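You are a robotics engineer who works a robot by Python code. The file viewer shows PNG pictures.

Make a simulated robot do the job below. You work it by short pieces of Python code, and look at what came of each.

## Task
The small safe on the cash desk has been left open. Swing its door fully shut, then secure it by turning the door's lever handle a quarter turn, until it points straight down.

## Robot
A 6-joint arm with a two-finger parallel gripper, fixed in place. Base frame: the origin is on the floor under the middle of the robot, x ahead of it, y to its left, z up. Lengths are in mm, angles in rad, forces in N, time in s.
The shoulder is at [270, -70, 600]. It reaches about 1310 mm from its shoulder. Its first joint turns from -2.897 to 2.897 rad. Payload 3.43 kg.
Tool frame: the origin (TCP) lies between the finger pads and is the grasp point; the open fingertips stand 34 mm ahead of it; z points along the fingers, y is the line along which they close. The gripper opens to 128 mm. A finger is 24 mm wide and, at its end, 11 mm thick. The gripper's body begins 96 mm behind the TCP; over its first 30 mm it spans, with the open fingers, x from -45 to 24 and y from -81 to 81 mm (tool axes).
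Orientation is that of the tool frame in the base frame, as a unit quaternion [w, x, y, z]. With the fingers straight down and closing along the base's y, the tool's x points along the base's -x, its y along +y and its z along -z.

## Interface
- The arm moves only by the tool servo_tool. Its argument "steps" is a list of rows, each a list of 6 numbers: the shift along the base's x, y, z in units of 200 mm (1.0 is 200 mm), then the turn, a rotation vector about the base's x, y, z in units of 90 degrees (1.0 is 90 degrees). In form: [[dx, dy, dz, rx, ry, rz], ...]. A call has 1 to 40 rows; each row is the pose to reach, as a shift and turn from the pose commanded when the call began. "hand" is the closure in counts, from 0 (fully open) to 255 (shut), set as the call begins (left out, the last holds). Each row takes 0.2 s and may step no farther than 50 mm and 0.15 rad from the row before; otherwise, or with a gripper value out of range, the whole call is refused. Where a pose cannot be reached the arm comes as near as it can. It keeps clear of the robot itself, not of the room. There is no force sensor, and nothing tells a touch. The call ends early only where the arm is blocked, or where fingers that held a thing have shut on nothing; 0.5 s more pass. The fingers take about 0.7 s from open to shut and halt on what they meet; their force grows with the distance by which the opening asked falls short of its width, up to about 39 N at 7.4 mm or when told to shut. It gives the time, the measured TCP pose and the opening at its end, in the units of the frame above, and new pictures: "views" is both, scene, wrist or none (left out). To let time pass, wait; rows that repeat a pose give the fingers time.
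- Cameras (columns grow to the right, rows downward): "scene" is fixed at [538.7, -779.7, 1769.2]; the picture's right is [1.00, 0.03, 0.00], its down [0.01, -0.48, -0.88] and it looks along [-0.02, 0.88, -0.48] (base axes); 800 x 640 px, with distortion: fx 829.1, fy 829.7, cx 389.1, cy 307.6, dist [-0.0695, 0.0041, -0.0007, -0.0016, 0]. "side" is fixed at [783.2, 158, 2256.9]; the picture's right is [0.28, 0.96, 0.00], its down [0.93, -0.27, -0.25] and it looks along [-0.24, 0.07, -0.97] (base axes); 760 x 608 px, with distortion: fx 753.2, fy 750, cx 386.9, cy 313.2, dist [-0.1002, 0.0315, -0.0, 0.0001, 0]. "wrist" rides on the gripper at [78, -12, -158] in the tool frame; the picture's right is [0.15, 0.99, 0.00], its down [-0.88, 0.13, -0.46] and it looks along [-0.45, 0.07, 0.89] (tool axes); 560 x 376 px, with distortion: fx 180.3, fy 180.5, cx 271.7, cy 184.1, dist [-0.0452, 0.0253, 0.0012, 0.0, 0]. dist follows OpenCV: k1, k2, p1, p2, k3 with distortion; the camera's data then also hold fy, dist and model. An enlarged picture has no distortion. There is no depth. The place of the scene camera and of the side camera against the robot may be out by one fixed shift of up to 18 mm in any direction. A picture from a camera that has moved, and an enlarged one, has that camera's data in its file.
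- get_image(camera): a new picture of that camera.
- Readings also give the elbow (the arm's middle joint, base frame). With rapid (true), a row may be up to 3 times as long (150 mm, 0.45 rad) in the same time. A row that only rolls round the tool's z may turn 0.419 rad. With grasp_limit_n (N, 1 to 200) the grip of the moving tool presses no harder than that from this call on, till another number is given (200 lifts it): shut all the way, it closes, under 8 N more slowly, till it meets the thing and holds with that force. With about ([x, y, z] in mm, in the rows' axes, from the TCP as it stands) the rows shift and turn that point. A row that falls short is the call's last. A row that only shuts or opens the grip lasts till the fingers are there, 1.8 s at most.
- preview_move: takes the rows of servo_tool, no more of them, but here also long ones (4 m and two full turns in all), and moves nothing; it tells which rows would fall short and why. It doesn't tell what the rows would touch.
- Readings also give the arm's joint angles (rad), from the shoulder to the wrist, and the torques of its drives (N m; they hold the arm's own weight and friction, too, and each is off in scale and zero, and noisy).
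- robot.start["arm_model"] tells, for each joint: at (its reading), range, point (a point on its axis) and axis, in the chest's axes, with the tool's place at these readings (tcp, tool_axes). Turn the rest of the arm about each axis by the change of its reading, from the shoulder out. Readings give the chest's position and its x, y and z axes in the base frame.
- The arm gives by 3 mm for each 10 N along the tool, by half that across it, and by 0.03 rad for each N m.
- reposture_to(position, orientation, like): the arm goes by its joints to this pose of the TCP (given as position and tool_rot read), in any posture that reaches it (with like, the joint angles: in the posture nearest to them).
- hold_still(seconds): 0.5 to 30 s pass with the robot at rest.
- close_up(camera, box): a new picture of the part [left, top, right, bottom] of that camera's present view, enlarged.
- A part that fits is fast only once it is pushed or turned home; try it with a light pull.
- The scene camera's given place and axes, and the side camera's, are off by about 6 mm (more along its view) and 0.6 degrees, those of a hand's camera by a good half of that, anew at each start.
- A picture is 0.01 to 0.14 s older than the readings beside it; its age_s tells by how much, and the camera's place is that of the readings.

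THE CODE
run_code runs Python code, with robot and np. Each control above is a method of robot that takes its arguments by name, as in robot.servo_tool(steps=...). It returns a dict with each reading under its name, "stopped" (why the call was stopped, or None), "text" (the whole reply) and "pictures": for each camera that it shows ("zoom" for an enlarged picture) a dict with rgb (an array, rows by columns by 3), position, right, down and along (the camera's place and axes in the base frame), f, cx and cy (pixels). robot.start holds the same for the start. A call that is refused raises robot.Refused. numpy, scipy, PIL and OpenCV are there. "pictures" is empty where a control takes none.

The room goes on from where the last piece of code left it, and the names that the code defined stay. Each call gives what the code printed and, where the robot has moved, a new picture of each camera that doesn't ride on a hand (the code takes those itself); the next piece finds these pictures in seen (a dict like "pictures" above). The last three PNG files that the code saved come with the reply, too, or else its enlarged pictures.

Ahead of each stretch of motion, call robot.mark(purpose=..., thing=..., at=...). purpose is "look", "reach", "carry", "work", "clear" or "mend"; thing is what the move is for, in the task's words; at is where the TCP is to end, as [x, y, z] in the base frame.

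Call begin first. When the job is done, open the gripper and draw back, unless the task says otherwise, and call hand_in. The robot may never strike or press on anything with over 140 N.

Request:
begin()

```text
The code runs in /workdir/runs/start0.
clock: 0.0
position: [662.4, -109.5, 926.8]
tool_rot: [0.0, 0.0, 1.0, 0.001]
grip_width: 128.1
joint angles: [0.096, -0.246, 0.0, 1.881, 0.0, 1.506, -0.096]
joint torques: [-0.03, -7.55, -0.21, -17.01, 0.06, 0.06, -0.16]
elbow: [175.6, -61.3, 1167.4]
chest position: [271.4, -0.9, 597.4]
chest axes: [[1.0, 0.0, -0.0013], [0.0, 1.0, 0.0007], [0.0013, -0.0007, 1.0]]
at 0 s; pictures: scene, side
```

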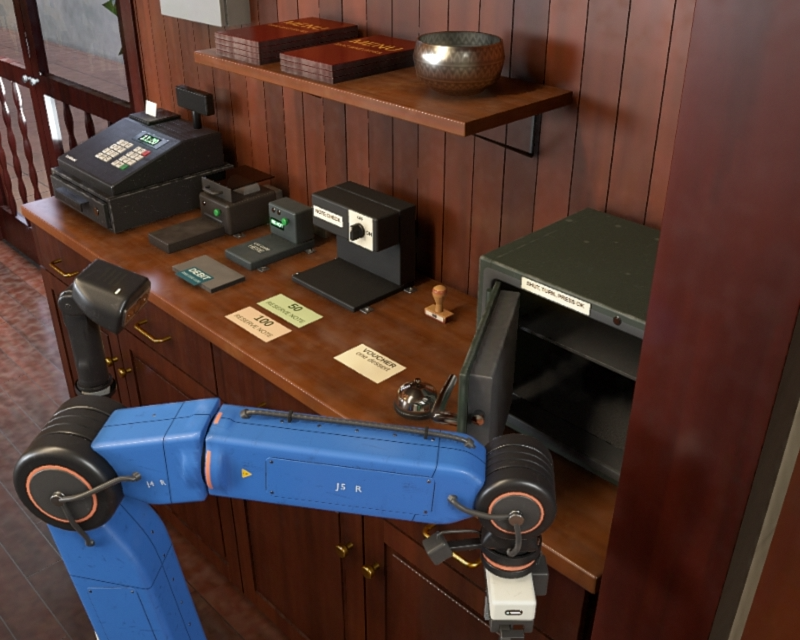

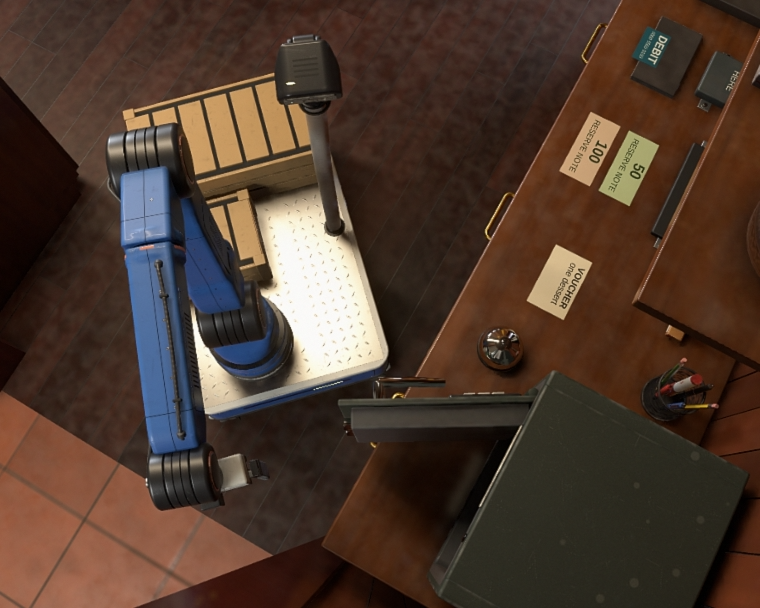

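```python
import json
print({k:(v if k not in('pictures','text') else None) for k,v in robot.start.items()})
for k,p in robot.start['pictures'].items(): print(k,{a:b for a,b in p.items() if a!='rgb'})
from PIL import Image
def save(p,n): Image.fromarray(p['rgb']).save(n)
def cu(cam,box,n):
    r=robot.close_up(camera=cam,box=box); p=r['pictures']['zoom']; save(p,n); print(n,p['rgb'].shape,{a:b for a,b in p.items() if a!='rgb'}); return p
zs1=cu('scene',[380,200,680,500],'a.png')
zt1=cu('side',[320,310,580,490],'b.png')
w0=robot.get_image(camera='wrist')['pictures']['wrist']; save(w0,'c.png')
```

```text
{'stopped': None, 'text': None, 'clock': 0.0, 'position': [662.4, -109.5, 926.8], 'tool_rot': [0.0, 0.0, 1.0, 0.001], 'grip_width': 128.1, 'joint angles': [0.096, -0.246, 0.0, 1.881, 0.0, 1.506, -0.096], 'joint torques': [-0.03, -7.55, -0.21, -17.01, 0.06, 0.06, -0.16], 'elbow': [175.6, -61.3, 1167.4], 'chest position': [271.4, -0.9, 597.4], 'chest axes': [[1.0, 0.0, -0.0013], [0.0, 1.0, 0.0007], [0.0013, -0.0007, 1.0]], 'pictures': None, 'arm_model': {'at': [0.09652, -0.24609, 0.0, 1.88094, 0.0, 1.50622, -0.09652], 'range': [[-2.86234, 2.86234], [-1.46608, 2.05949], [0.0, 0.0], [0.03491, 2.56563], [-2.86234, 2.86234], [-2.00713, 2.00713], [-3.00197, 3.00197]], 'point': [[-0.6, -69.7, -163.4], [-0.8, -69.6, 1.6], [-42.6, -65.4, 168.1], [-96.9, -59.9, 567.6], [60.9, -75.2, 602.6], [390.3, -107.1, 581.7], [390.4, -107.1, 511.7]], 'axis': [[0.0013, -0.0007, -1.0], [0.0965, 0.9953, -0.0006], [0.0, 0.0, 0.0], [0.0965, 0.9953, -0.0006], [0.9934, -0.0963, -0.0628], [0.0964, 0.9953, -0.0007], [0.0016, -0.0008, -1.0]], 'slides': [False, False, False, False, False, False, False], 'tcp': [390.7, -107.3, 330.7], 'tool_axes': [[-1.0, 0.0, -0.0016], [0.0, 1.0, -0.0008], [0.0016, -0.0008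, -1.0]]}}
scene {'position': array([ 538.7, -779.7, 1769.2]), 'right': array([0.9996, 0.0275, 0.    ]), 'down': array([ 0.0132, -0.481 , -0.8766]), 'along': array([-0.0241,  0.8763, -0.4812]), 'f': 829.1, 'cx': 389.1, 'cy': 307.6, 'fy': 829.7, 'dist': array([-0.0695,  0.0041, -0.0007, -0.0016,  0.    ]), 'model': 'radial', 'age_s': 0.047}
wrist {'position': array([ 585.6, -119.6, 1085.6]), 'right': array([-1.464e-01,  9.892e-01,  8.000e-04]), 'down': array([0.8812, 0.13  , 0.4546]), 'along': array([ 0.4496,  0.0673, -0.8907]), 'f': 180.3, 'cx': 271.7, 'cy': 184.1, 'fy': 180.5, 'dist': array([-0.0452,  0.0253,  0.0012,  0.    ,  0.    ]), 'model': 'radial', 'age_s': 0.023}
side {'position': array([ 783.2,  158. , 2256.9]), 'right': array([0.2758, 0.9612, 0.    ]), 'down': array([ 0.9303, -0.2669, -0.2515]), 'along': array([-0.2418,  0.0694, -0.9678]), 'f': 753.2, 'cx': 386.9, 'cy': 313.2, 'fy': 750.0, 'dist': array([-1.002e-01,  3.150e-02, -0.000e+00,  1.000e-04,  0.000e+00]), 'model': 'radial', 'age_s': 0.018}
a.png (640, 800, 3) {'position': array([ 538.7, -779.7, 1769.2]), 'right': array([0.9996, 0.0275, 0.    ]), 'down': array([ 0.0132, -0.481 , -0.8766]), 'along': array([-0.0241,  0.8763, -0.4812]), 'f': 1747.0, 'cx': 98.5, 'cy': 228.8, 'age_s': 0.047}
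b.png (607, 760, 3) {'position': array([ 783.2,  158. , 2256.9]), 'right': array([0.2758, 0.9612, 0.    ]), 'down': array([ 0.9303, -0.2669, -0.2515]), 'along': array([-0.2418,  0.0694, -0.9678]), 'f': 2178.7, 'cx': 194.7, 'cy': 48.0, 'age_s': 0.018}
at 0 s; pictures: a.png, b.png, c.png
```

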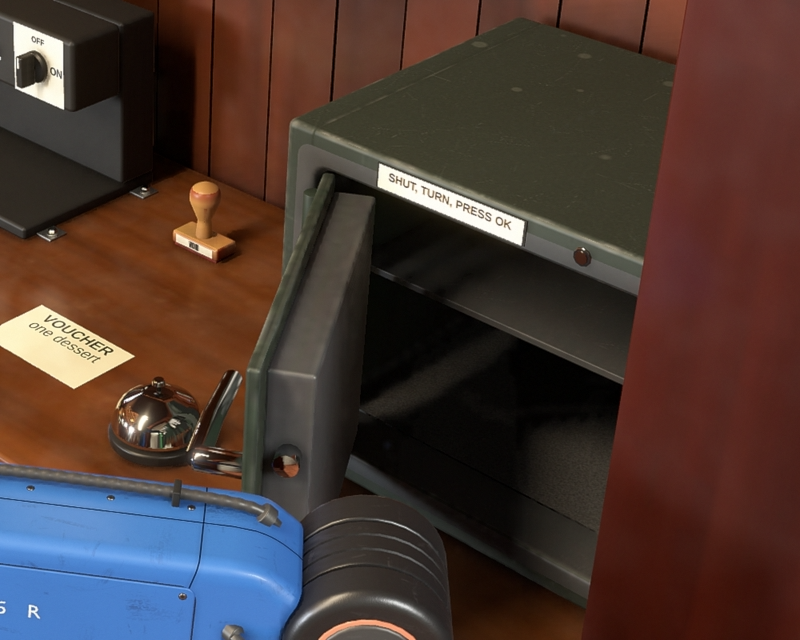

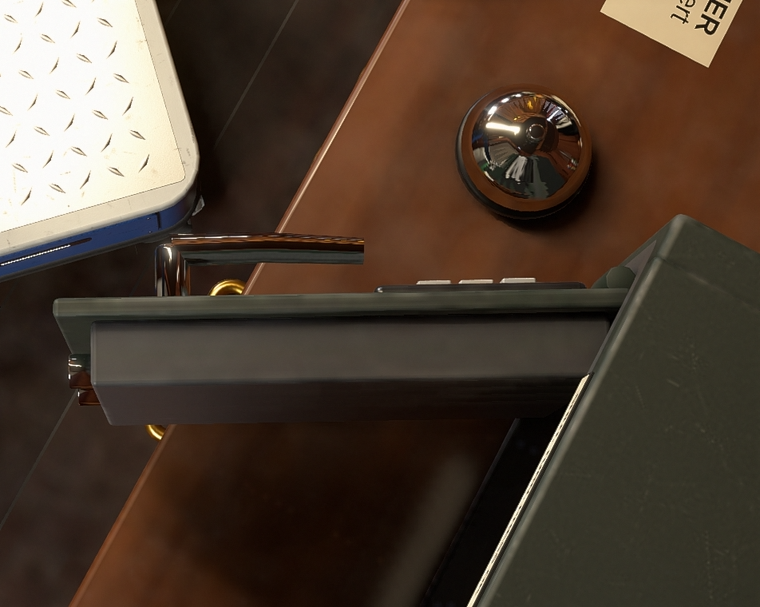

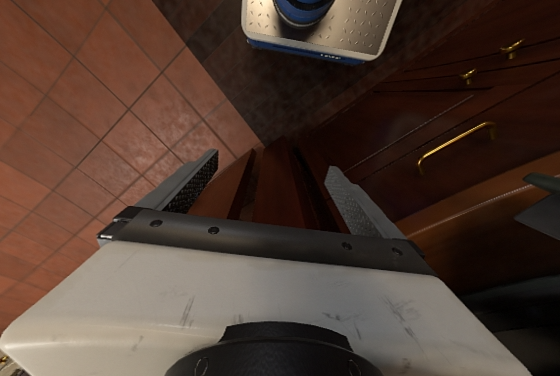

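```python
zs2=cu('scene',[400,320,550,440],'a.png')
zt2=cu('side',[330,350,460,454],'b.png')
zt3=cu('side',[400,340,760,608],'c.png')
```

```text
a.png (640, 800, 3) {'position': array([ 538.7, -779.7, 1769.2]), 'right': array([0.9996, 0.0275, 0.    ]), 'down': array([ 0.0132, -0.481 , -0.8766]), 'along': array([-0.0241,  0.8763, -0.4812]), 'f': 4396.3, 'cx': -58.1, 'cy': -65.6, 'age_s': 0.047}
b.png (607, 760, 3) {'position': array([ 783.2,  158. , 2256.9]), 'right': array([0.2758, 0.9612, 0.    ]), 'down': array([ 0.9303, -0.2669, -0.2515]), 'along': array([-0.2418,  0.0694, -0.9678]), 'f': 4348.2, 'cx': 333.0, 'cy': -213.5, 'age_s': 0.018}
c.png (607, 760, 3) {'position': array([ 783.2,  158. , 2256.9]), 'right': array([0.2758, 0.9612, 0.    ]), 'down': array([ 0.9303, -0.2669, -0.2515]), 'along': array([-0.2418,  0.0694, -0.9678]), 'f': 1528.9, 'cx': -26.6, 'cy': -36.2, 'age_s': 0.018}
at 0 s; pictures: a.png, b.png, c.png
```

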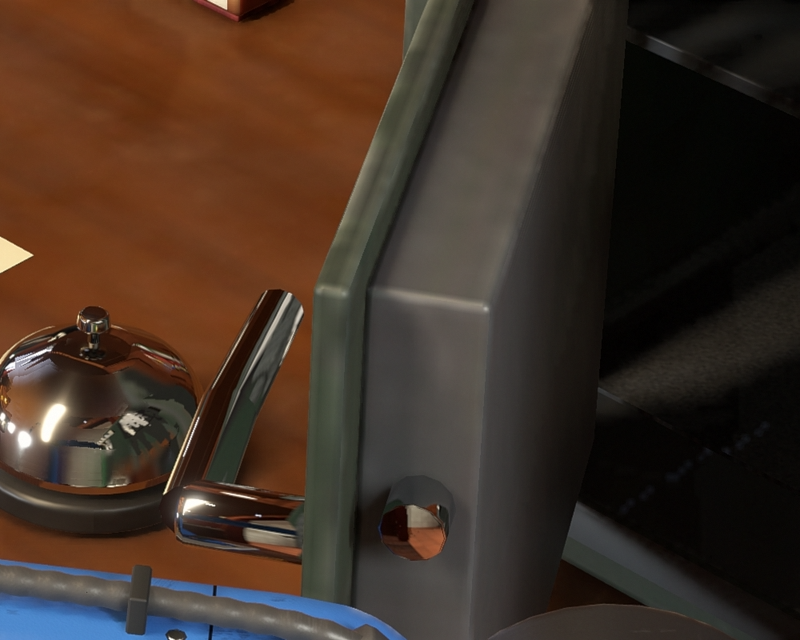

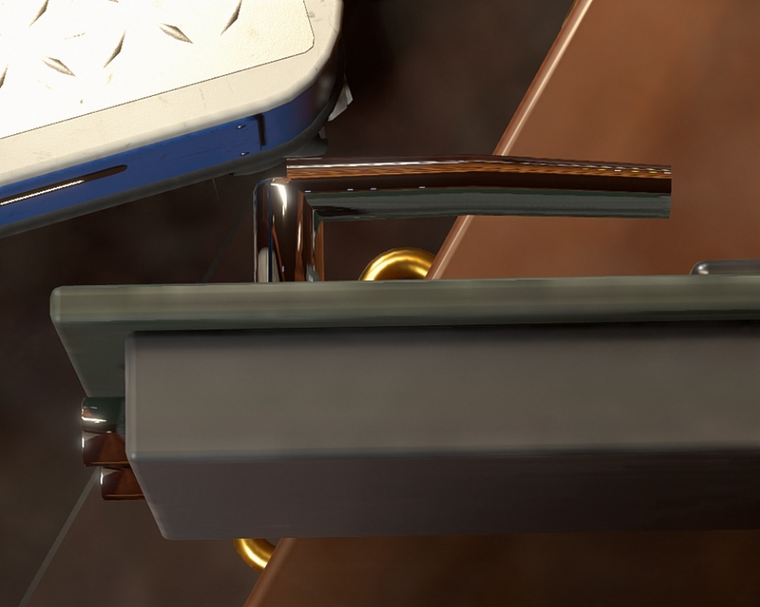

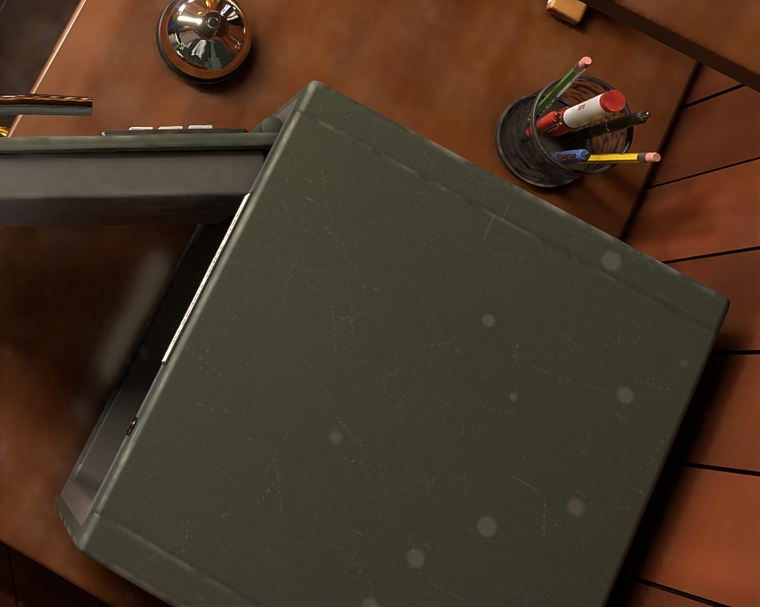

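```python
import cv2
def ray(p,u,v):
    if 'dist' in p:
        K=np.array([[p['f'],0,p['cx']],[0,p.get('fy',p['f']),p['cy']],[0,0,1]])
        x,y=cv2.undistortPoints(np.array([[[u,v]]],float),K,np.array(p['dist']))[0,0]
    else:
        x=(u-p['cx'])/p['f']; y=(v-p['cy'])/p['f']
    d=p['along']+x*p['right']+y*p['down']; return np.array(p['position']),d/np.linalg.norm(d)
def tri(*obs):
    A=np.zeros((3,3));b=np.zeros(3);R=[ray(*o) for o in obs]
    for o,d in R:
        M=np.eye(3)-np.outer(d,d);A+=M;b+=M@o
    X=np.linalg.solve(A,b)
    return X,[ (np.eye(3)-np.outer(d,d))@(X-o) for o,d in R]
def atz(p,u,v,z):
    o,d=ray(p,u,v); return o+d*(z-o[2])/d[2]
def proj(p,X):
    X=np.atleast_2d(X)-p['position']; c=np.c_[X@p['right'],X@p['down'],X@p['along']]
    K=np.array([[p['f'],0,p['cx']],[0,p.get('fy',p['f']),p['cy']],[0,0,1]])
    return cv2.projectPoints(c,np.zeros(3),np.zeros(3),K,np.array(p.get('dist',np.zeros(5))))[0][:,0]
np.set_printoptions(precision=1,suppress=True)
P={
'door top free corner':[(zs2,333,289),(zt2,56,304)],
'inner block corner':[(zs2,487,305),(zt2,132,457)],
'lever tip':[(zs2,283,305),(zt2,671,192)],
'bell':[(zs2,93,314),(zt1,535,131)],
'safe FL':[(zs1,294,122),(zt3,314,82)],
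'safe BL':[(zs1,521,18),(zt3,729,301)],
'label TL':[(zs1,378,164),(zt3,248,194)],
'label TR':[(zs1,525,221),(zt3,166,362)],
'lamp':[(zs1,582,257),(zt3,131,426)],
'bolt':[(zs2,412,532),(zt2,83,415)],
'hinge top':[(zs1,311,191),(zt1,620,277)],
'voucher':[(zs1,134,356),(zt1,709,67)],
}
for k,o in P.items():
    X,r=tri(*o); print(k,X,r[0])
zs3=cu('scene',[470,245,570,325],'a.png')
zt4=cu('side',[480,350,600,446],'b.png')
zt5=cu('side',[280,448,480,608],'c.png')
```

```text
door top free corner [ 615.6  133.1 1168. ] [ 5.2 -0.9 -0.8]
inner block corner [ 655.8  141.5 1158.4] [ 6.1 -1.2 -0.7]
lever tip [ 614.9  304.2 1049.6] [ 5.5 -0.9 -0.9]
bell [560.5 437.5 956.5] [ 5.2 -0.8 -1. ]
safe FL [ 661.   442.4 1192.9] [ 5.3 -0.9 -0.8]
safe BL [ 878.9  665.4 1191.8] [ 8.  -1.9 -0.1]
label TL [ 720.2  373.4 1192. ] [ 7.6 -1.5 -0.7]
label TR [ 811.5  284.3 1194.5] [ 8. -2.  0.]
lamp [ 844.6  250.2 1186. ] [ 8.2 -2.2  0.3]
bolt [ 637.1  130.5 1096.8] [ 3.7 -0.7 -0.4]
hinge top [ 675.9  414.9 1147.3] [ 6.6 -1.2 -0.9]
voucher [539.9 572.9 891.7] [ 5.8 -0.8 -1.2]
a.png (640, 800, 3) {'position': array([ 538.7, -779.7, 1769.2]), 'right': array([1., 0., 0.]), 'down': array([ 0. , -0.5, -0.9]), 'along': array([-0. ,  0.9, -0.5]), 'f': 6585.0, 'cx': -643.7, 'cy': 499.7, 'age_s': 0.047}
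b.png (607, 760, 3) {'position': array([ 783.2,  158. , 2256.9]), 'right': array([0.3, 1. , 0. ]), 'down': array([ 0.9, -0.3, -0.3]), 'along': array([-0.2,  0.1, -1. ]), 'f': 4671.4, 'cx': -577.4, 'cy': -229.9, 'age_s': 0.018}
c.png (607, 760, 3) {'position': array([ 783.2,  158. , 2256.9]), 'right': array([0.3, 1. , 0. ]), 'down': array([ 0.9, -0.3, -0.3]), 'along': array([-0.2,  0.1, -1. ]), 'f': 2763.7, 'cx': 405.8, 'cy': -498.5, 'age_s': 0.018}
at 0 s; pictures: a.png, b.png, c.png
```

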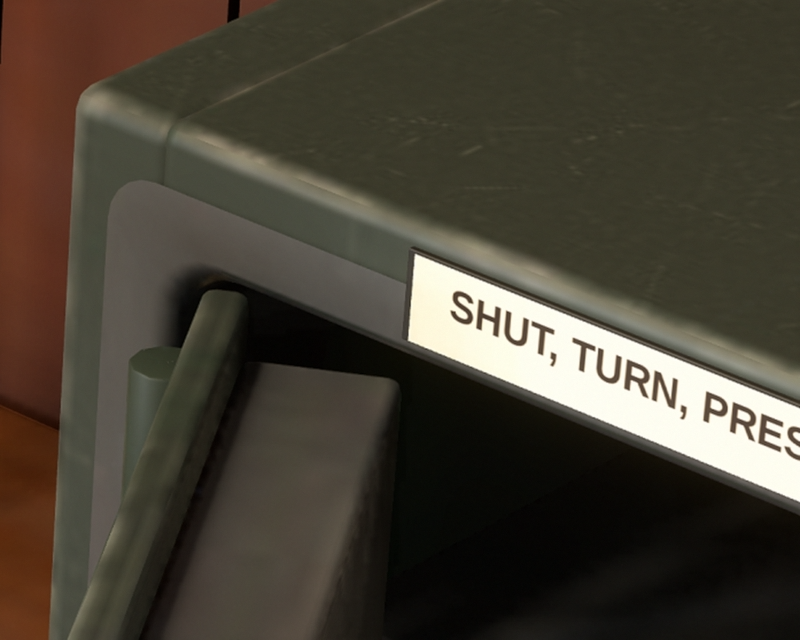

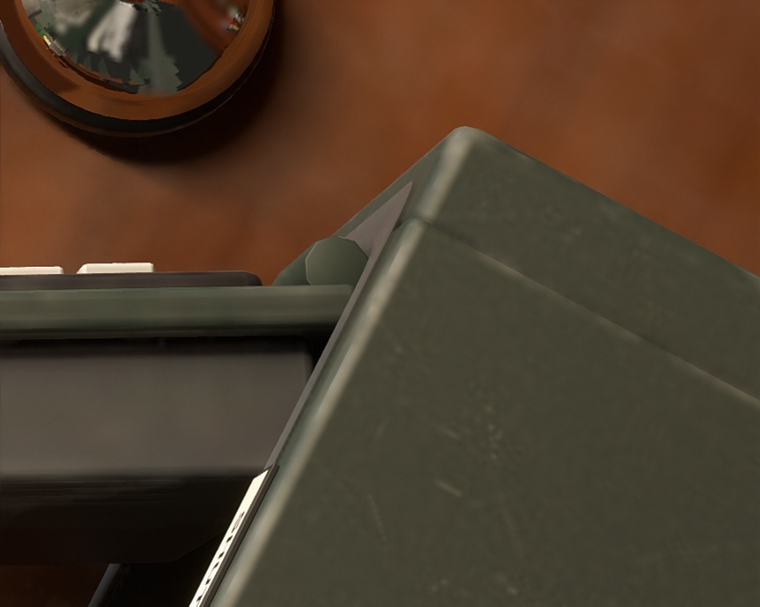

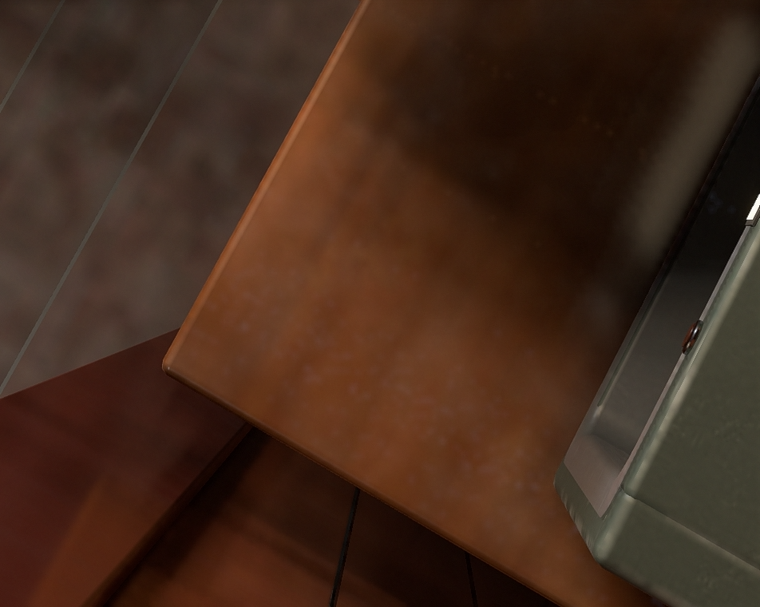

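```python
S0=robot.start['pictures']['scene'];T0=robot.start['pictures']['side']
print('mast head',tri((S0,112,290),(T0,307,68)))
print('desk corner',tri((S0,597,578),(zt5,166,369)))
print('hinge',tri((zs3,160,362),(zt4,336,264)))
print('hub',tri((zs2,190,512),(zt2,288,190)))
print('mast base',[atz(T0,335,228,z) for z in (300,400,450)])
for z in (0,500,900,1200,1500): print(z,atz(zt5,0,398,z),atz(zt5,178,329,z),atz(T0,135,607,z))
print('wrist floor',[atz(w0,u,v,0) for u,v in[(252,149),(265,148),(280,137),(295,141)]])
print('safe FR',atz(zt5,598,562,1193),atz(zt4,463,130,1193))
g1=cu('side',[190,420,310,516],'a.png')
g2=cu('scene',[410,500,585,640],'b.png')
g3=cu('wrist',[180,90,380,224],'c.png')
```

```text
mast head (array([ 124.4,  220.5, 1243.8]), [array([-3.1, -0.2,  2. ]), array([ 3.1,  0.2, -2. ])])
desk corner (array([809.9,  33.5, 902.2]), [array([ 7.3, -2. ,  0.4]), array([-7.3,  2. , -0.4])])
hinge (array([ 676.5,  415.3, 1146. ]), [array([ 6.6, -1.2, -0.9]), array([-6.6,  1.2,  0.9])])
hub (array([ 585. ,  201.1, 1049.7]), [array([ 5.2, -0.9, -0.9]), array([-5.2,  0.9,  0.9])])
mast base [array([ 19.1, 227.6, 300. ]), array([ 58.2, 224.1, 400. ]), array([ 77.7, 222.3, 450. ])]
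0 [ 825.1 -182.5    0. ] [813.5 -36.2   0. ] [ 862.5 -618.7   -0. ]
500 [ 815.8 -107.1  500. ] [806.8   6.8 500. ] [ 844.9 -446.6  500. ]
900 [808.4 -46.7 900. ] [801.4  41.3 900. ] [ 830.9 -308.9  900. ]
1200 [ 802.8   -1.4 1200. ] [ 797.4   67.1 1200. ] [ 820.3 -205.7 1200. ]
1500 [ 797.2   43.8 1500. ] [ 793.4   92.9 1500. ] [ 809.8 -102.5 1500. ]
wrist floor [array([ 911.2, -193.2,    0. ]), array([ 893.4, -114.7,    0. ]), array([813.5, -34.7,   0. ]), array([823.8,  59. ,   0. ])]
safe FR [ 917.5  191.8 1193. ] [ 666.1  441.3 1193. ]
a.png (607, 760, 3) {'position': array([ 783.2,  158. , 2256.9]), 'right': array([0.3, 1. , 0. ]), 'down': array([ 0.9, -0.3, -0.3]), 'along': array([-0.2,  0.1, -1. ]), 'f': 4618.3, 'cx': 1228.7, 'cy': -659.9, 'age_s': 0.018}
b.png (640, 800, 3) {'position': array([ 538.7, -779.7, 1769.2]), 'right': array([1., 0., 0.]), 'down': array([ 0. , -0.5, -0.9]), 'along': array([-0. ,  0.9, -0.5]), 'f': 3664.6, 'cx': -87.7, 'cy': -853.7, 'age_s': 0.047}
c.png (375, 560, 3) {'position': array([ 585.6, -119.6, 1085.6]), 'right': array([-0.1,  1. ,  0. ]), 'down': array([0.9, 0.1, 0.5]), 'along': array([ 0.4,  0.1, -0.9]), 'f': 495.2, 'cx': 256.5, 'cy': 264.1, 'age_s': 0.023}
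at 0 s; pictures: a.png, b.png, c.png
```

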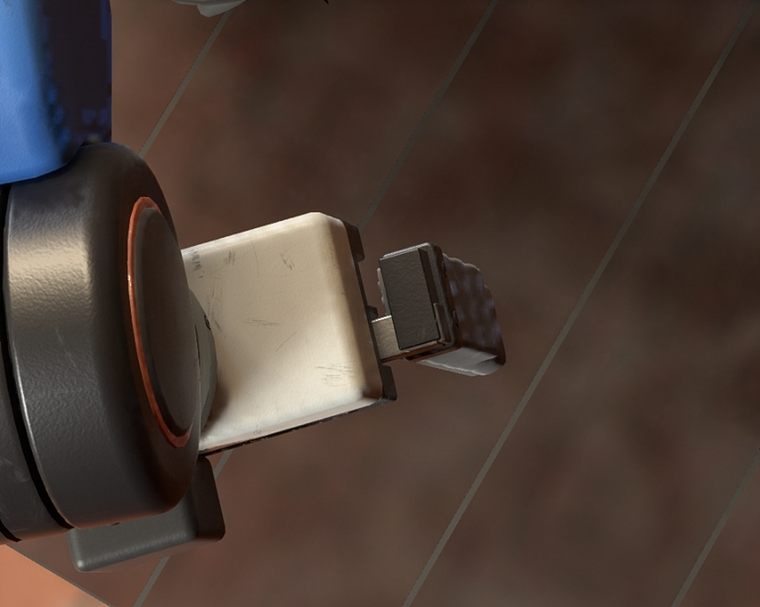

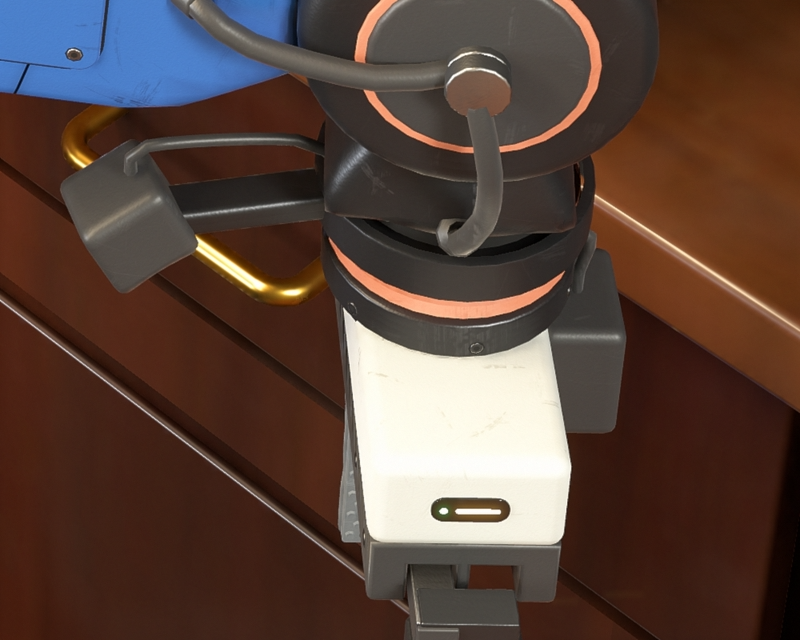

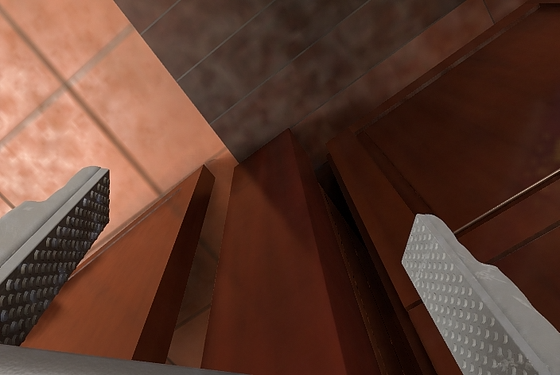

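```python
from scipy.spatial.transform import Rotation as Rot, Slerp
from scipy.optimize import least_squares
am=robot.start['arm_model'];CP=np.array(robot.start['chest position']);CA=np.array(robot.start['chest axes']).T
q0=np.array(am['at']);rng=np.array(am['range']);act=[0,1,3,4,5,6]
def fk(q,full=False):
    R=np.eye(3);t=np.zeros(3);pts=[]
    for i in range(7):
        a=np.array(am['axis'][i]);p=np.array(am['point'][i]);pts.append(CP+CA@(R@p+t))
        if i==2: continue
        Ri=Rot.from_rotvec(a/np.linalg.norm(a)*(q[i]-q0[i])).as_matrix()
        t=t+R@(p-Ri@p);R=R@Ri
    X=CP+CA@(R@np.array(am['tcp'])+t);M=CA@R@np.array(am['tool_axes']).T
    return (X,M,np.array(pts)) if full else (X,M)
def ik(X,M,qs):
    def f(x):
        q=np.zeros(7);q[act]=x;a,b=fk(q);return np.r_[(a-X),300*Rot.from_matrix(b@M.T).as_rotvec()]
    s=least_squares(f,np.array(qs)[act]);q=np.zeros(7);q[act]=s.x;return q
print(fk(q0))
H=np.array([676.,415,0]);Z=np.array([0,0,1.])
def frame(a):
    a=np.radians(a);u=np.array([np.cos(a),np.sin(a),0]);n=np.array([np.sin(a),-np.cos(a),0]);return u,n   # u: hinge->free edge, n: outward
for nm,(a,b) in dict(front=((zt2,62,286),(zt2,758,275)),lever=((zt2,288,190),(zt2,671,192))).items():
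    z=1168 if nm=='front' else 1050
    A=atz(*a,z);B=atz(*b,z);print(nm,A,B,np.degrees(np.arctan2(*(A-B)[1::-1])))
print(atz(zt4,0,290,1168),atz(zt4,350,285,1168),atz(zt4,336,264,1146))
def pose(a,turn,r=50,hubu=228,hubn=38,zl=1050,back=0,pitch=0,yaw=0):
    u,n=frame(a);hub=H+hubu*u+hubn*n+zl*Z
    M=np.c_[u,np.cross(-n,u),-n]
    M=Rot.from_rotvec(Z*np.radians(yaw)).as_matrix()@Rot.from_rotvec(-u*np.radians(pitch)).as_matrix()@M
    T=Rot.from_rotvec(n*np.radians(turn)).as_matrix()
    return hub+T@(-r*u-back*M[:,2]),T@M
np.set_printoptions(precision=2,suppress=True)
for nm,qs,kw in [('flip',[-1.3,-.2,0,2,1.57,-1.57,-2.9],{}),('same',[-1.3,-.2,0,2,-1.57,1.57,0],{}),('same30',[-1.3,-.2,0,2,-1.57,1.57,0],dict(pitch=30))]:
    q=np.array(qs);print(nm)
    seq=[(-104,0,100),(-104,0,50)]+[(a,0,8) for a in np.linspace(-104,-44.5,13)]+[(-44.5,t,8) for t in (15,30,45,60,75,90)]+[(-44.5,90,100)]
    for a,t,b in seq:
        X,M=pose(a,t,back=b,**kw);q=ik(X,M,q);pts=fk(q,True)[2]
        print(round(a),t,b,q,'OUT' if ((q<rng[:,0]-1e-6)|(q>rng[:,1]+1e-6)).any() else '',pts[3].round(),pts[5].round())
```

```text
(array([ 662.5, -108.4,  927.5]), array([[-1., -0.,  0.],
       [ 0.,  1., -0.],
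       [-0., -0., -1.]]))
front [ 617.   134.9 1168. ] [ 662.6  303.8 1168. ] -105.10128679264754
lever [ 590.4  200.2 1050. ] [ 620.5  303.2 1050. ] -106.31177925625049
[ 669.3  331.3 1168. ] [ 690.8  410.5 1168. ] [ 683.2  414.  1146. ]
flip
-104 0 100 [-1.61 -0.2   0.    2.11  1.67 -1.84 -2.79]  [ 273. -138. 1169.] [ 255.  336. 1050.]
-104 0 50 [-1.49 -0.22  0.    2.12  1.62 -1.72 -2.8 ]  [ 264. -149. 1168.] [ 304.  324. 1050.]
-104 0 8 [-1.38 -0.22  0.    2.13  1.59 -1.62 -2.81]  [ 255. -153. 1167.] [ 345.  314. 1050.]
-99 0 8 [-1.34 -0.27  0.    2.17  1.55 -1.5  -2.82]  [ 245. -178. 1162.] [ 355.  286. 1050.]
-94 0 8 [-1.29 -0.32  0.    2.2   1.5  -1.37 -2.82]  [ 233. -200. 1157.] [ 367.  259. 1050.]
-89 0 8 [-1.22 -0.35  0.    2.23  1.46 -1.22 -2.82]  [ 217. -217. 1151.] [ 382.  232. 1050.]
-84 0 8 [-1.14 -0.39  0.    2.25  1.4  -1.06 -2.81]  [ 198. -228. 1146.] [ 399.  208. 1050.]
-79 0 8 [-1.05 -0.41  0.    2.26  1.34 -0.89 -2.78]  [ 177. -232. 1142.] [ 418.  184. 1050.]
-74 0 8 [-0.95 -0.42  0.    2.27  1.24 -0.72 -2.72]  [ 157. -228. 1139.] [ 438.  163. 1050.]
-69 0 8 [-0.84 -0.43  0.    2.27  1.09 -0.55 -2.59]  [ 141. -216. 1139.] [ 461.  143. 1050.]
-64 0 8 [-0.74 -0.42  0.    2.26  0.83 -0.4  -2.36]  [ 130. -199. 1141.] [ 485.  126. 1050.]
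-59 0 8 [-0.64 -0.4   0.    2.25  0.37 -0.31 -1.93]  [ 127. -178. 1144.] [ 511.  110. 1050.]
-54 0 8 [-0.56 -0.37  0.    2.23 -0.21 -0.3  -1.37]  [ 132. -157. 1149.] [ 538.   97. 1050.]
-49 0 8 [-0.49 -0.33  0.    2.21 -0.63 -0.38 -0.97]  [ 144. -138. 1155.] [ 566.   87. 1050.]
-44 0 8 [-0.43 -0.29  0.    2.18 -0.88 -0.48 -0.75]  [ 161. -121. 1160.] [ 595.   78. 1050.]
-44 15 8 [-0.43 -0.28  0.    2.2  -0.85 -0.5  -1.05]  [ 165. -118. 1161.] [ 596.   77. 1037.]
-44 30 8 [-0.41 -0.27  0.    2.22 -0.83 -0.53 -1.34]  [ 169. -115. 1162.] [ 600.   74. 1025.]
-44 45 8 [-0.39 -0.26  0.    2.23 -0.83 -0.56 -1.61]  [ 174. -110. 1164.] [ 605.   68. 1015.]
-44 60 8 [-0.37 -0.25  0.    2.24 -0.84 -0.59 -1.87]  [ 180. -105. 1165.] [ 613.   61. 1007.]
-44 75 8 [-0.34 -0.24  0.    2.24 -0.86 -0.62 -2.12]  [ 186. -100. 1166.] [ 621.   52. 1002.]
-44 90 8 [-0.31 -0.22  0.    2.23 -0.89 -0.64 -2.36]  [ 192.  -95. 1167.] [ 631.   43. 1000.]
-44 90 100 [-0.16 -0.37  0.    2.34 -1.08 -0.73 -2.19]  [ 105.  -97. 1148.] [ 566.  -22. 1000.]
same
-104 0 100 [-1.61 -0.2   0.    2.1  -1.48  1.84  0.35]  [ 273. -138. 1169.] [ 255.  336. 1050.]
-104 0 50 [-1.49 -0.22  0.    2.12 -1.52  1.72  0.34]  [ 264. -149. 1168.] [ 304.  324. 1050.]
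-104 0 8 [-1.38 -0.22  0.    2.13 -1.55  1.62  0.33]  [ 255. -153. 1167.] [ 345.  314. 1050.]
-99 0 8 [-1.34 -0.27  0.    2.17 -1.59  1.5   0.32]  [ 245. -178. 1162.] [ 355.  286. 1050.]
-94 0 8 [-1.29 -0.32  0.    2.2  -1.64  1.37  0.32]  [ 233. -200. 1157.] [ 367.  259. 1050.]
-89 0 8 [-1.22 -0.35  0.    2.23 -1.68  1.22  0.32]  [ 217. -217. 1151.] [ 382.  233. 1050.]
-84 0 8 [-1.14 -0.39  0.    2.25 -1.74  1.06  0.33]  [ 198. -228. 1146.] [ 399.  208. 1050.]
-79 0 8 [-1.05 -0.41  0.    2.26 -1.8   0.89  0.36]  [ 177. -232. 1142.] [ 418.  185. 1050.]
-74 0 8 [-0.95 -0.42  0.    2.27 -1.9   0.72  0.43]  [ 157. -228. 1139.] [ 438.  163. 1050.]
-69 0 8 [-0.84 -0.42  0.    2.27 -2.05  0.55  0.55]  [ 141. -216. 1139.] [ 461.  144. 1050.]
-64 0 8 [-0.74 -0.42  0.    2.26 -2.31  0.4   0.78]  [ 130. -199. 1141.] [ 485.  126. 1050.]
-59 0 8 [-0.65 -0.4   0.    2.25 -2.77  0.31  1.21]  [ 127. -178. 1144.] [ 511.  111. 1050.]
-54 0 8 [-0.56 -0.37  0.    2.23 -3.35  0.3   1.77] OUT [ 132. -158. 1149.] [ 538.   97. 1050.]
-49 0 8 [-0.49 -0.33  0.    2.21 -3.77  0.38  2.17] OUT [ 144. -138. 1155.] [ 566.   87. 1050.]
-44 0 8 [-0.43 -0.29  0.    2.18 -4.02  0.48  2.39] OUT [ 161. -121. 1160.] [ 595.   78. 1050.]
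-44 15 8 [-0.43 -0.28  0.    2.2  -3.99  0.5   2.09] OUT [ 165. -118. 1161.] [ 596.   77. 1037.]
-44 30 8 [-0.41 -0.27  0.    2.22 -3.97  0.53  1.8 ] OUT [ 169. -115. 1162.] [ 600.   74. 1025.]
-44 45 8 [-0.39 -0.26  0.    2.23 -3.97  0.56  1.53] OUT [ 174. -110. 1164.] [ 605.   68. 1015.]
-44 60 8 [-0.37 -0.25  0.    2.24 -3.98  0.59  1.27] OUT [ 180. -105. 1165.] [ 613.   61. 1007.]
-44 75 8 [-0.34 -0.24  0.    2.24 -4.    0.62  1.02] OUT [ 186. -100. 1166.] [ 621.   52. 1002.]
-44 90 8 [-0.31 -0.22  0.    2.23 -4.04  0.65  0.78] OUT [ 192.  -95. 1167.] [ 630.   43. 1000.]
-44 90 100 [-0.16 -0.37  0.    2.34 -4.22  0.73  0.95] OUT [ 105.  -97. 1148.] [ 566.  -22. 1000.]
same30
-104 0 100 [-1.49 -0.23  0.    1.78 -1.04  1.73  0.06]  [ 264. -160. 1166.] [ 301.  325. 1225.]
-104 0 50 [-1.38 -0.25  0.    1.84 -1.05  1.61  0.05]  [ 253. -165. 1165.] [ 343.  315. 1200.]
-104 0 8 [-1.29 -0.25  0.    1.88 -1.05  1.51  0.04]  [ 244. -165. 1165.] [ 378.  306. 1179.]
-99 0 8 [-1.25 -0.29  0.    1.91 -1.05  1.4  -0.04]  [ 233. -183. 1161.] [ 389.  280. 1180.]
-94 0 8 [-1.19 -0.32  0.    1.94 -1.04  1.28 -0.12]  [ 219. -198. 1156.] [ 402.  256. 1180.]
-89 0 8 [-1.12 -0.35  0.    1.95 -1.01  1.15 -0.21]  [ 205. -208. 1153.] [ 416.  233. 1180.]
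-84 0 8 [-1.05 -0.37  0.    1.97 -0.97  1.02 -0.32]  [ 189. -212. 1149.] [ 433.  211. 1180.]
-79 0 8 [-0.97 -0.38  0.    1.98 -0.9   0.89 -0.44]  [ 173. -211. 1147.] [ 452.  191. 1180.]
-74 0 8 [-0.88 -0.38  0.    1.98 -0.79  0.76 -0.6 ]  [ 160. -204. 1146.] [ 472.  172. 1179.]
-69 0 8 [-0.79 -0.38  0.    1.98 -0.65  0.64 -0.8 ]  [ 151. -192. 1147.] [ 494.  156. 1179.]
-64 0 8 [-0.71 -0.37  0.    1.97 -0.44  0.55 -1.06]  [ 146. -178. 1149.] [ 517.  141. 1179.]
-59 0 8 [-0.63 -0.35  0.    1.96 -0.18  0.5  -1.36]  [ 147. -161. 1152.] [ 541.  128. 1179.]
-54 0 8 [-0.57 -0.32  0.    1.94  0.1   0.48 -1.69]  [ 153. -145. 1156.] [ 566.  118. 1179.]
-49 0 8 [-0.51 -0.29  0.    1.91  0.36  0.51 -1.99]  [ 165. -129. 1160.] [ 592.  109. 1179.]
-44 0 8 [-0.46 -0.25  0.    1.89  0.56  0.56 -2.23]  [ 181. -115. 1164.] [ 619.  103. 1179.]
-44 15 8 [-0.54 -0.27  0.    1.93  0.22  0.42 -2.13]  [ 177. -127. 1163.] [ 596.  125. 1162.]
-44 30 8 [-0.61 -0.28  0.    1.99 -0.28  0.32 -1.85]  [ 177. -136. 1162.] [ 578.  144. 1137.]
-44 45 8 [-0.66 -0.28  0.    2.06 -0.96  0.29 -1.39]  [ 180. -141. 1161.] [ 564.  157. 1106.]
-44 60 8 [-0.69 -0.27  0.    2.12 -1.6   0.34 -0.99]  [ 185. -141. 1162.] [ 557.  164. 1071.]
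-44 75 8 [-0.69 -0.26  0.    2.19 -2.04  0.45 -0.77]  [ 192. -136. 1164.] [ 556.  165. 1035.]
-44 90 8 [-0.67 -0.23  0.    2.24 -2.36  0.58 -0.69]  [ 200. -126. 1166.] [ 562.  159. 1000.]
-44 90 100 [-0.79 -0.4   0.    2.36 -2.16  0.64 -0.88]  [ 144. -198. 1144.] [ 474.  134. 1000.]
at 0 s; pictures: none, as the robot has not moved
```

```python
def q2M(q): return Rot.from_quat([q[1],q[2],q[3],q[0]]).as_matrix()
cmd=[np.array(robot.start['position'],float),q2M(robot.start['tool_rot'])]
def rows(poses):
    return [list(map(float,np.r_[(X-cmd[0])/200,Rot.from_matrix(M@cmd[1].T).as_rotvec()/(np.pi/2)])) for X,M in poses]
def steps(poses):
    pp=[tuple(cmd)]+list(poses)
    return max(np.linalg.norm(a[0]-b[0]) for a,b in zip(pp,pp[1:])),max(Rot.from_matrix(a[1]@b[1].T).magnitude() for a,b in zip(pp,pp[1:]))
log=[]
def go(poses,**kw):
    r=robot.servo_tool(steps=rows(poses),**kw);cmd[0],cmd[1]=poses[-1][0].copy(),poses[-1][1].copy();log.append(r)
    print(r['text']);print('stopped',r['stopped'],'err',np.array(r['position'])-cmd[0],np.degrees(Rot.from_matrix(q2M(r['tool_rot'])@cmd[1].T).as_rotvec()));return r
H=np.array([676.5,415.3,0]);u,n=frame(-105)
hub=np.array([585,201,1049.7]);print('hub in door frame',(hub-H)@u,(hub-H)@n)
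Xp,Mp=pose(-105,0,r=58,hubu=230.7,hubn=33,back=85,pitch=30);print(Xp,Mp)
B=[cmd[0],np.array([570,-20,985.]),np.array([478,170,1105.]),Xp]
N=20;path=[]
sl=Slerp([0,1],Rot.from_matrix([cmd[1],Mp]))
for i in range(1,N+1):
    t=i/N;s=(1-np.cos(np.pi*t))/2
    path.append(((1-s)**3*B[0]+3*s*(1-s)**2*B[1]+3*s*s*(1-s)*B[2]+s**3*B[3],sl(s).as_matrix()))
print(steps(path))
def grid(x,y,z): return np.array([[a,b,c] for a in np.linspace(*x,4) for b in np.linspace(*y,7) for c in np.linspace(*z,6)])
def body(op): return np.vstack([grid((-12,12),(-op/2-11,op/2+11),(0,34)),grid((-15,15),(-op/2-30,op/2+30),(-96,0)),grid((-55,30),(-81,81),(-170,-96)),grid((55,110),(-35,15),(-200,-145)),grid((-60,60),(-60,60),(-310,-170))])
def boxd(Pn,o,ax,lo,hi):
    L=(Pn-o)@np.array(ax).T;return np.linalg.norm(np.maximum(0,np.maximum(np.array(lo)-L,L-np.array(hi))),axis=1).min()
def clear(X,M,a,op):
    Pn=X+body(op)@M.T;u,n=frame(a);uc,nc=frame(-44.6)
    return dict(door=boxd(Pn,H,[u,n,Z],[0,-55,915],[292,-6,1170]),lever=boxd(Pn,H,[u,n,Z],[120,-6,1040],[242,43,1060]),
      desk=boxd(Pn,np.array([810,33,0]),[uc,nc,Z],[-2000,-600,0],[0,0,902]),wall=boxd(Pn,np.array([805,-35,0]),[uc,nc,Z],[0,-600,0],[400,0,2500]))
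q=q0.copy()
for X,M in path:
    q=ik(X,M,q);print(X.round(),q,{k:round(v) for k,v in clear(X,M,-105,60).items()})
print(robot.preview_move(steps=rows(path))['text'])
X0,M0=cmd
print('side tip',proj(g1,X0+np.array([[x,y,34] for x in(-12,12) for y in (64,75)])@M0.T))
print('scene tip',proj(g2,X0+np.array([[12,64,34],[24,-81,-96],[-24,-81,-96]])@M0.T))
print('wrist tip',proj(g3,X0+np.array([[x,y,34] for x in(-12,12) for y in (-75,-64,64,75)])@M0.T))
```

```text
hub in door frame 230.67984720062802 32.91729173997953
[ 528.82  276.08 1092.5 ] [[-0.26 -0.48  0.84]
 [-0.97  0.13 -0.22]
 [ 0.   -0.87 -0.5 ]]
(np.float64(40.41523167842786), 0.12732230152012208)
[ 661. -108.  928.] [ 0.09 -0.25  0.    1.88 -0.    1.5  -0.1 ] {'door': 145, 'lever': 207, 'desk': 154, 'wall': 86}
[ 656. -103.  931.] [ 0.07 -0.27  0.    1.89 -0.02  1.5  -0.1 ] {'door': 138, 'lever': 200, 'desk': 155, 'wall': 94}
[647. -94. 937.] [ 0.03 -0.29  0.    1.9  -0.04  1.49 -0.1 ] {'door': 123, 'lever': 188, 'desk': 157, 'wall': 107}
[636. -81. 945.] [-0.03 -0.32  0.    1.91 -0.08  1.49 -0.08] {'door': 102, 'lever': 170, 'desk': 159, 'wall': 124}
[622. -64. 956.] [-0.11 -0.36  0.    1.92 -0.13  1.49 -0.06] {'door': 75, 'lever': 144, 'desk': 161, 'wall': 139}
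[607. -43. 969.] [-0.23 -0.4   0.    1.92 -0.19  1.5  -0.02] {'door': 52, 'lever': 114, 'desk': 163, 'wall': 152}
[590. -17. 984.] [-0.38 -0.43  0.    1.92 -0.27  1.52  0.05] {'door': 34, 'lever': 88, 'desk': 165, 'wall': 163}
[ 573.   12. 1001.] [-0.56 -0.45  0.    1.91 -0.36  1.56  0.12] {'door': 41, 'lever': 64, 'desk': 164, 'wall': 183}
[ 556.   44. 1019.] [-0.75 -0.45  0.    1.89 -0.46  1.62  0.2 ] {'door': 51, 'lever': 51, 'desk': 162, 'wall': 214}
[ 542.   77. 1036.] [-0.94 -0.43  0.    1.86 -0.55  1.68  0.26] {'door': 51, 'lever': 69, 'desk': 160, 'wall': 234}
[ 530.  111. 1052.] [-1.1  -0.4   0.    1.84 -0.64  1.73  0.29] {'door': 49, 'lever': 69, 'desk': 157, 'wall': 257}
[ 521.  144. 1066.] [-1.22 -0.37  0.    1.81 -0.72  1.77  0.29] {'door': 39, 'lever': 53, 'desk': 155, 'wall': 281}
[ 516.  174. 1077.] [-1.31 -0.33  0.    1.79 -0.79  1.79  0.26] {'door': 45, 'lever': 34, 'desk': 152, 'wall': 303}
[ 514.  201. 1085.] [-1.37 -0.3   0.    1.78 -0.86  1.8   0.22] {'door': 54, 'lever': 26, 'desk': 149, 'wall': 321}
[ 515.  225. 1090.] [-1.41 -0.27  0.    1.77 -0.91  1.78  0.18] {'door': 59, 'lever': 34, 'desk': 147, 'wall': 336}
[ 518.  244. 1093.] [-1.43 -0.25  0.    1.77 -0.96  1.76  0.14] {'door': 62, 'lever': 38, 'desk': 144, 'wall': 348}
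[ 522.  258. 1093.] [-1.44 -0.24  0.    1.77 -1.    1.74  0.11] {'door': 63, 'lever': 40, 'desk': 142, 'wall': 356}
[ 525.  268. 1093.] [-1.45 -0.23  0.    1.77 -1.02  1.72  0.08] {'door': 63, 'lever': 39, 'desk': 140, 'wall': 362}
[ 528.  274. 1093.] [-1.45 -0.22  0.    1.78 -1.04  1.71  0.07] {'door': 63, 'lever': 38, 'desk': 139, 'wall': 365}
[ 529.  276. 1092.] [-1.45 -0.22  0.    1.78 -1.04  1.7   0.06] {'door': 63, 'lever': 38, 'desk': 138, 'wall': 366}
every row is in reach
side tip [[446.83 366.61]
 [483.9  355.85]
 [427.38 285.1 ]
 [464.29 274.43]]
scene tip [[367.09 582.71]
 [398.64 709.71]
 [600.97 714.45]]
wrist tip [[ 71.99 221.38]
 [ 98.51 224.96]
 [394.21 264.79]
 [418.55 268.07]
 [ 70.71 165.78]
 [ 98.69 169.75]
 [409.88 213.93]
 [435.45 217.56]]
at 0 s; pictures: scene, side
```

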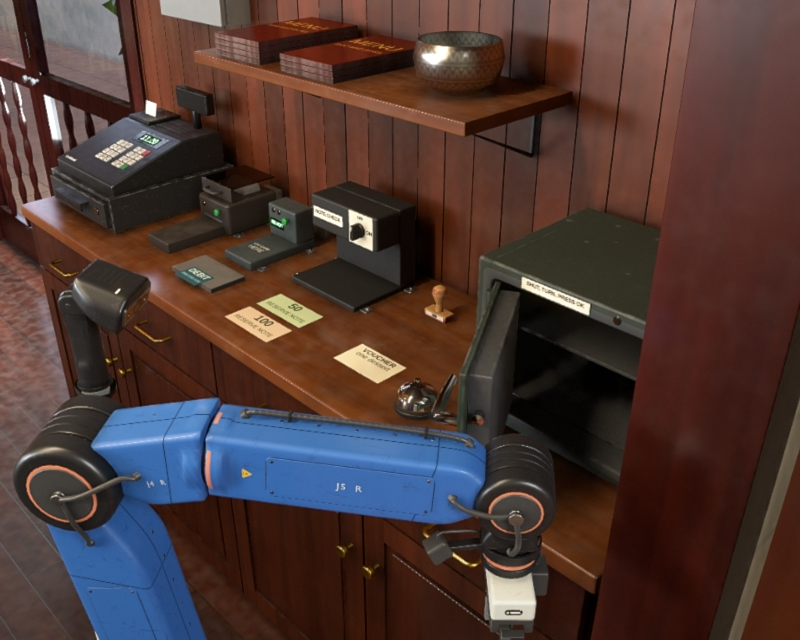

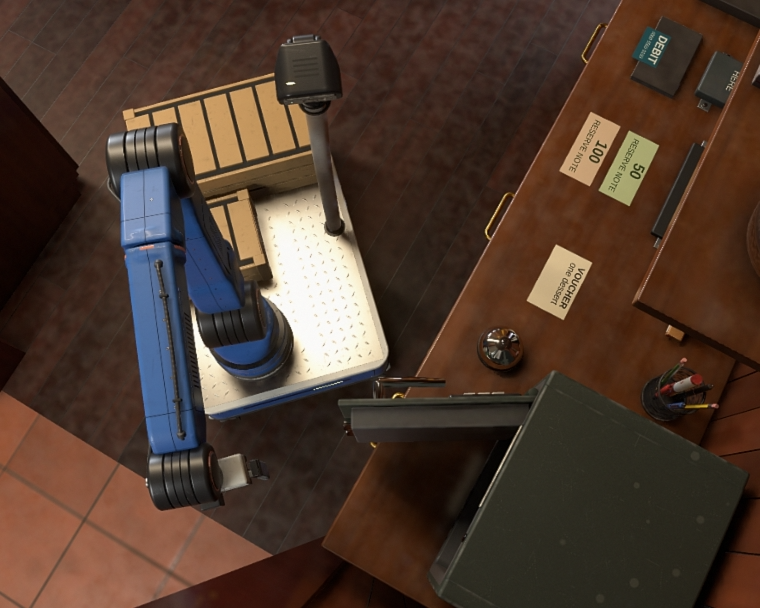

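```python
H=np.array([677.5,409.5,0])
Xp,Mp=pose(-105,0,r=58,hubu=230.7,hubn=33,zl=1040,back=85,pitch=30)
B=[cmd[0],np.array([555,-35,985.]),np.array([455,190,1105.]),Xp]
path=[]
for i in range(1,N+1):
    t=i/N;s=(1-np.cos(np.pi*t))/2
    path.append(((1-s)**3*B[0]+3*s*(1-s)**2*B[1]+3*s*s*(1-s)*B[2]+s**3*B[3],sl(s).as_matrix()))
cl=[min(clear(X,M,-105,60).values()) for X,M in path];print(steps(path),np.round(cl))
pv=robot.preview_move(steps=rows(path))['text'];print(pv)
if 'every row' in pv and min(cl)>28:
    robot.mark(purpose='reach',thing="the safe door's lever handle",at=Xp.tolist())
    r=go(path,hand=155,views='wrist');w1=r['pictures']['wrist'];save(w1,'a.png')
    s1=cu('scene',[340,280,520,424],'b.png');t1=cu('side',[330,290,490,418],'c.png')
```

```text
(np.float64(41.95063783695962), 0.12732230152012208) [ 87.  95. 110.  98.  74.  53.  40.  50.  60.  59.  62.  52.  36.  32.
  38.  40.  38.  36.  33.  32.]
every row is in reach
clock: 5.3
position: [529.9, 272.5, 1085.7]
tool_rot: [0.305, -0.527, 0.688, -0.396]
grip_width: 50.5
joint angles: [-1.449, -0.23, 0.0, 1.801, -1.042, 1.691, 0.072]
joint torques: [-0.04, -8.43, -0.2, -16.18, -1.11, 0.06, -0.11]
elbow: [258.1, -156.2, 1167.5]
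joints allow a turn about the tool's z of: [2.793, -2.967]
chest position: [271.3, -0.6, 597.4]
chest axes: [[1.0, 0.0, -0.0011], [0.0, 1.0, 0.0003], [0.0011, -0.0003, 1.0]]
stopped None err [0.08 2.22 3.2 ] [ 0.14  0.02 -0.02]
b.png (640, 800, 3) {'position': array([ 538.7, -779.7, 1769.2]), 'right': array([1.  , 0.03, 0.  ]), 'down': array([ 0.01, -0.48, -0.88]), 'along': array([-0.02,  0.88, -0.48]), 'f': 3673.8, 'cx': 217.5, 'cy': 122.3, 'age_s': 0.05}
c.png (607, 760, 3) {'position': array([ 783.2,  158. , 2256.9]), 'right': array([0.28, 0.96, 0.  ]), 'down': array([ 0.93, -0.27, -0.25]), 'along': array([-0.24,  0.07, -0.97]), 'f': 3542.8, 'cx': 270.8, 'cy': 109.8, 'age_s': 0.02}
at 5 s; pictures: scene, side, a.png, b.png, c.png
```

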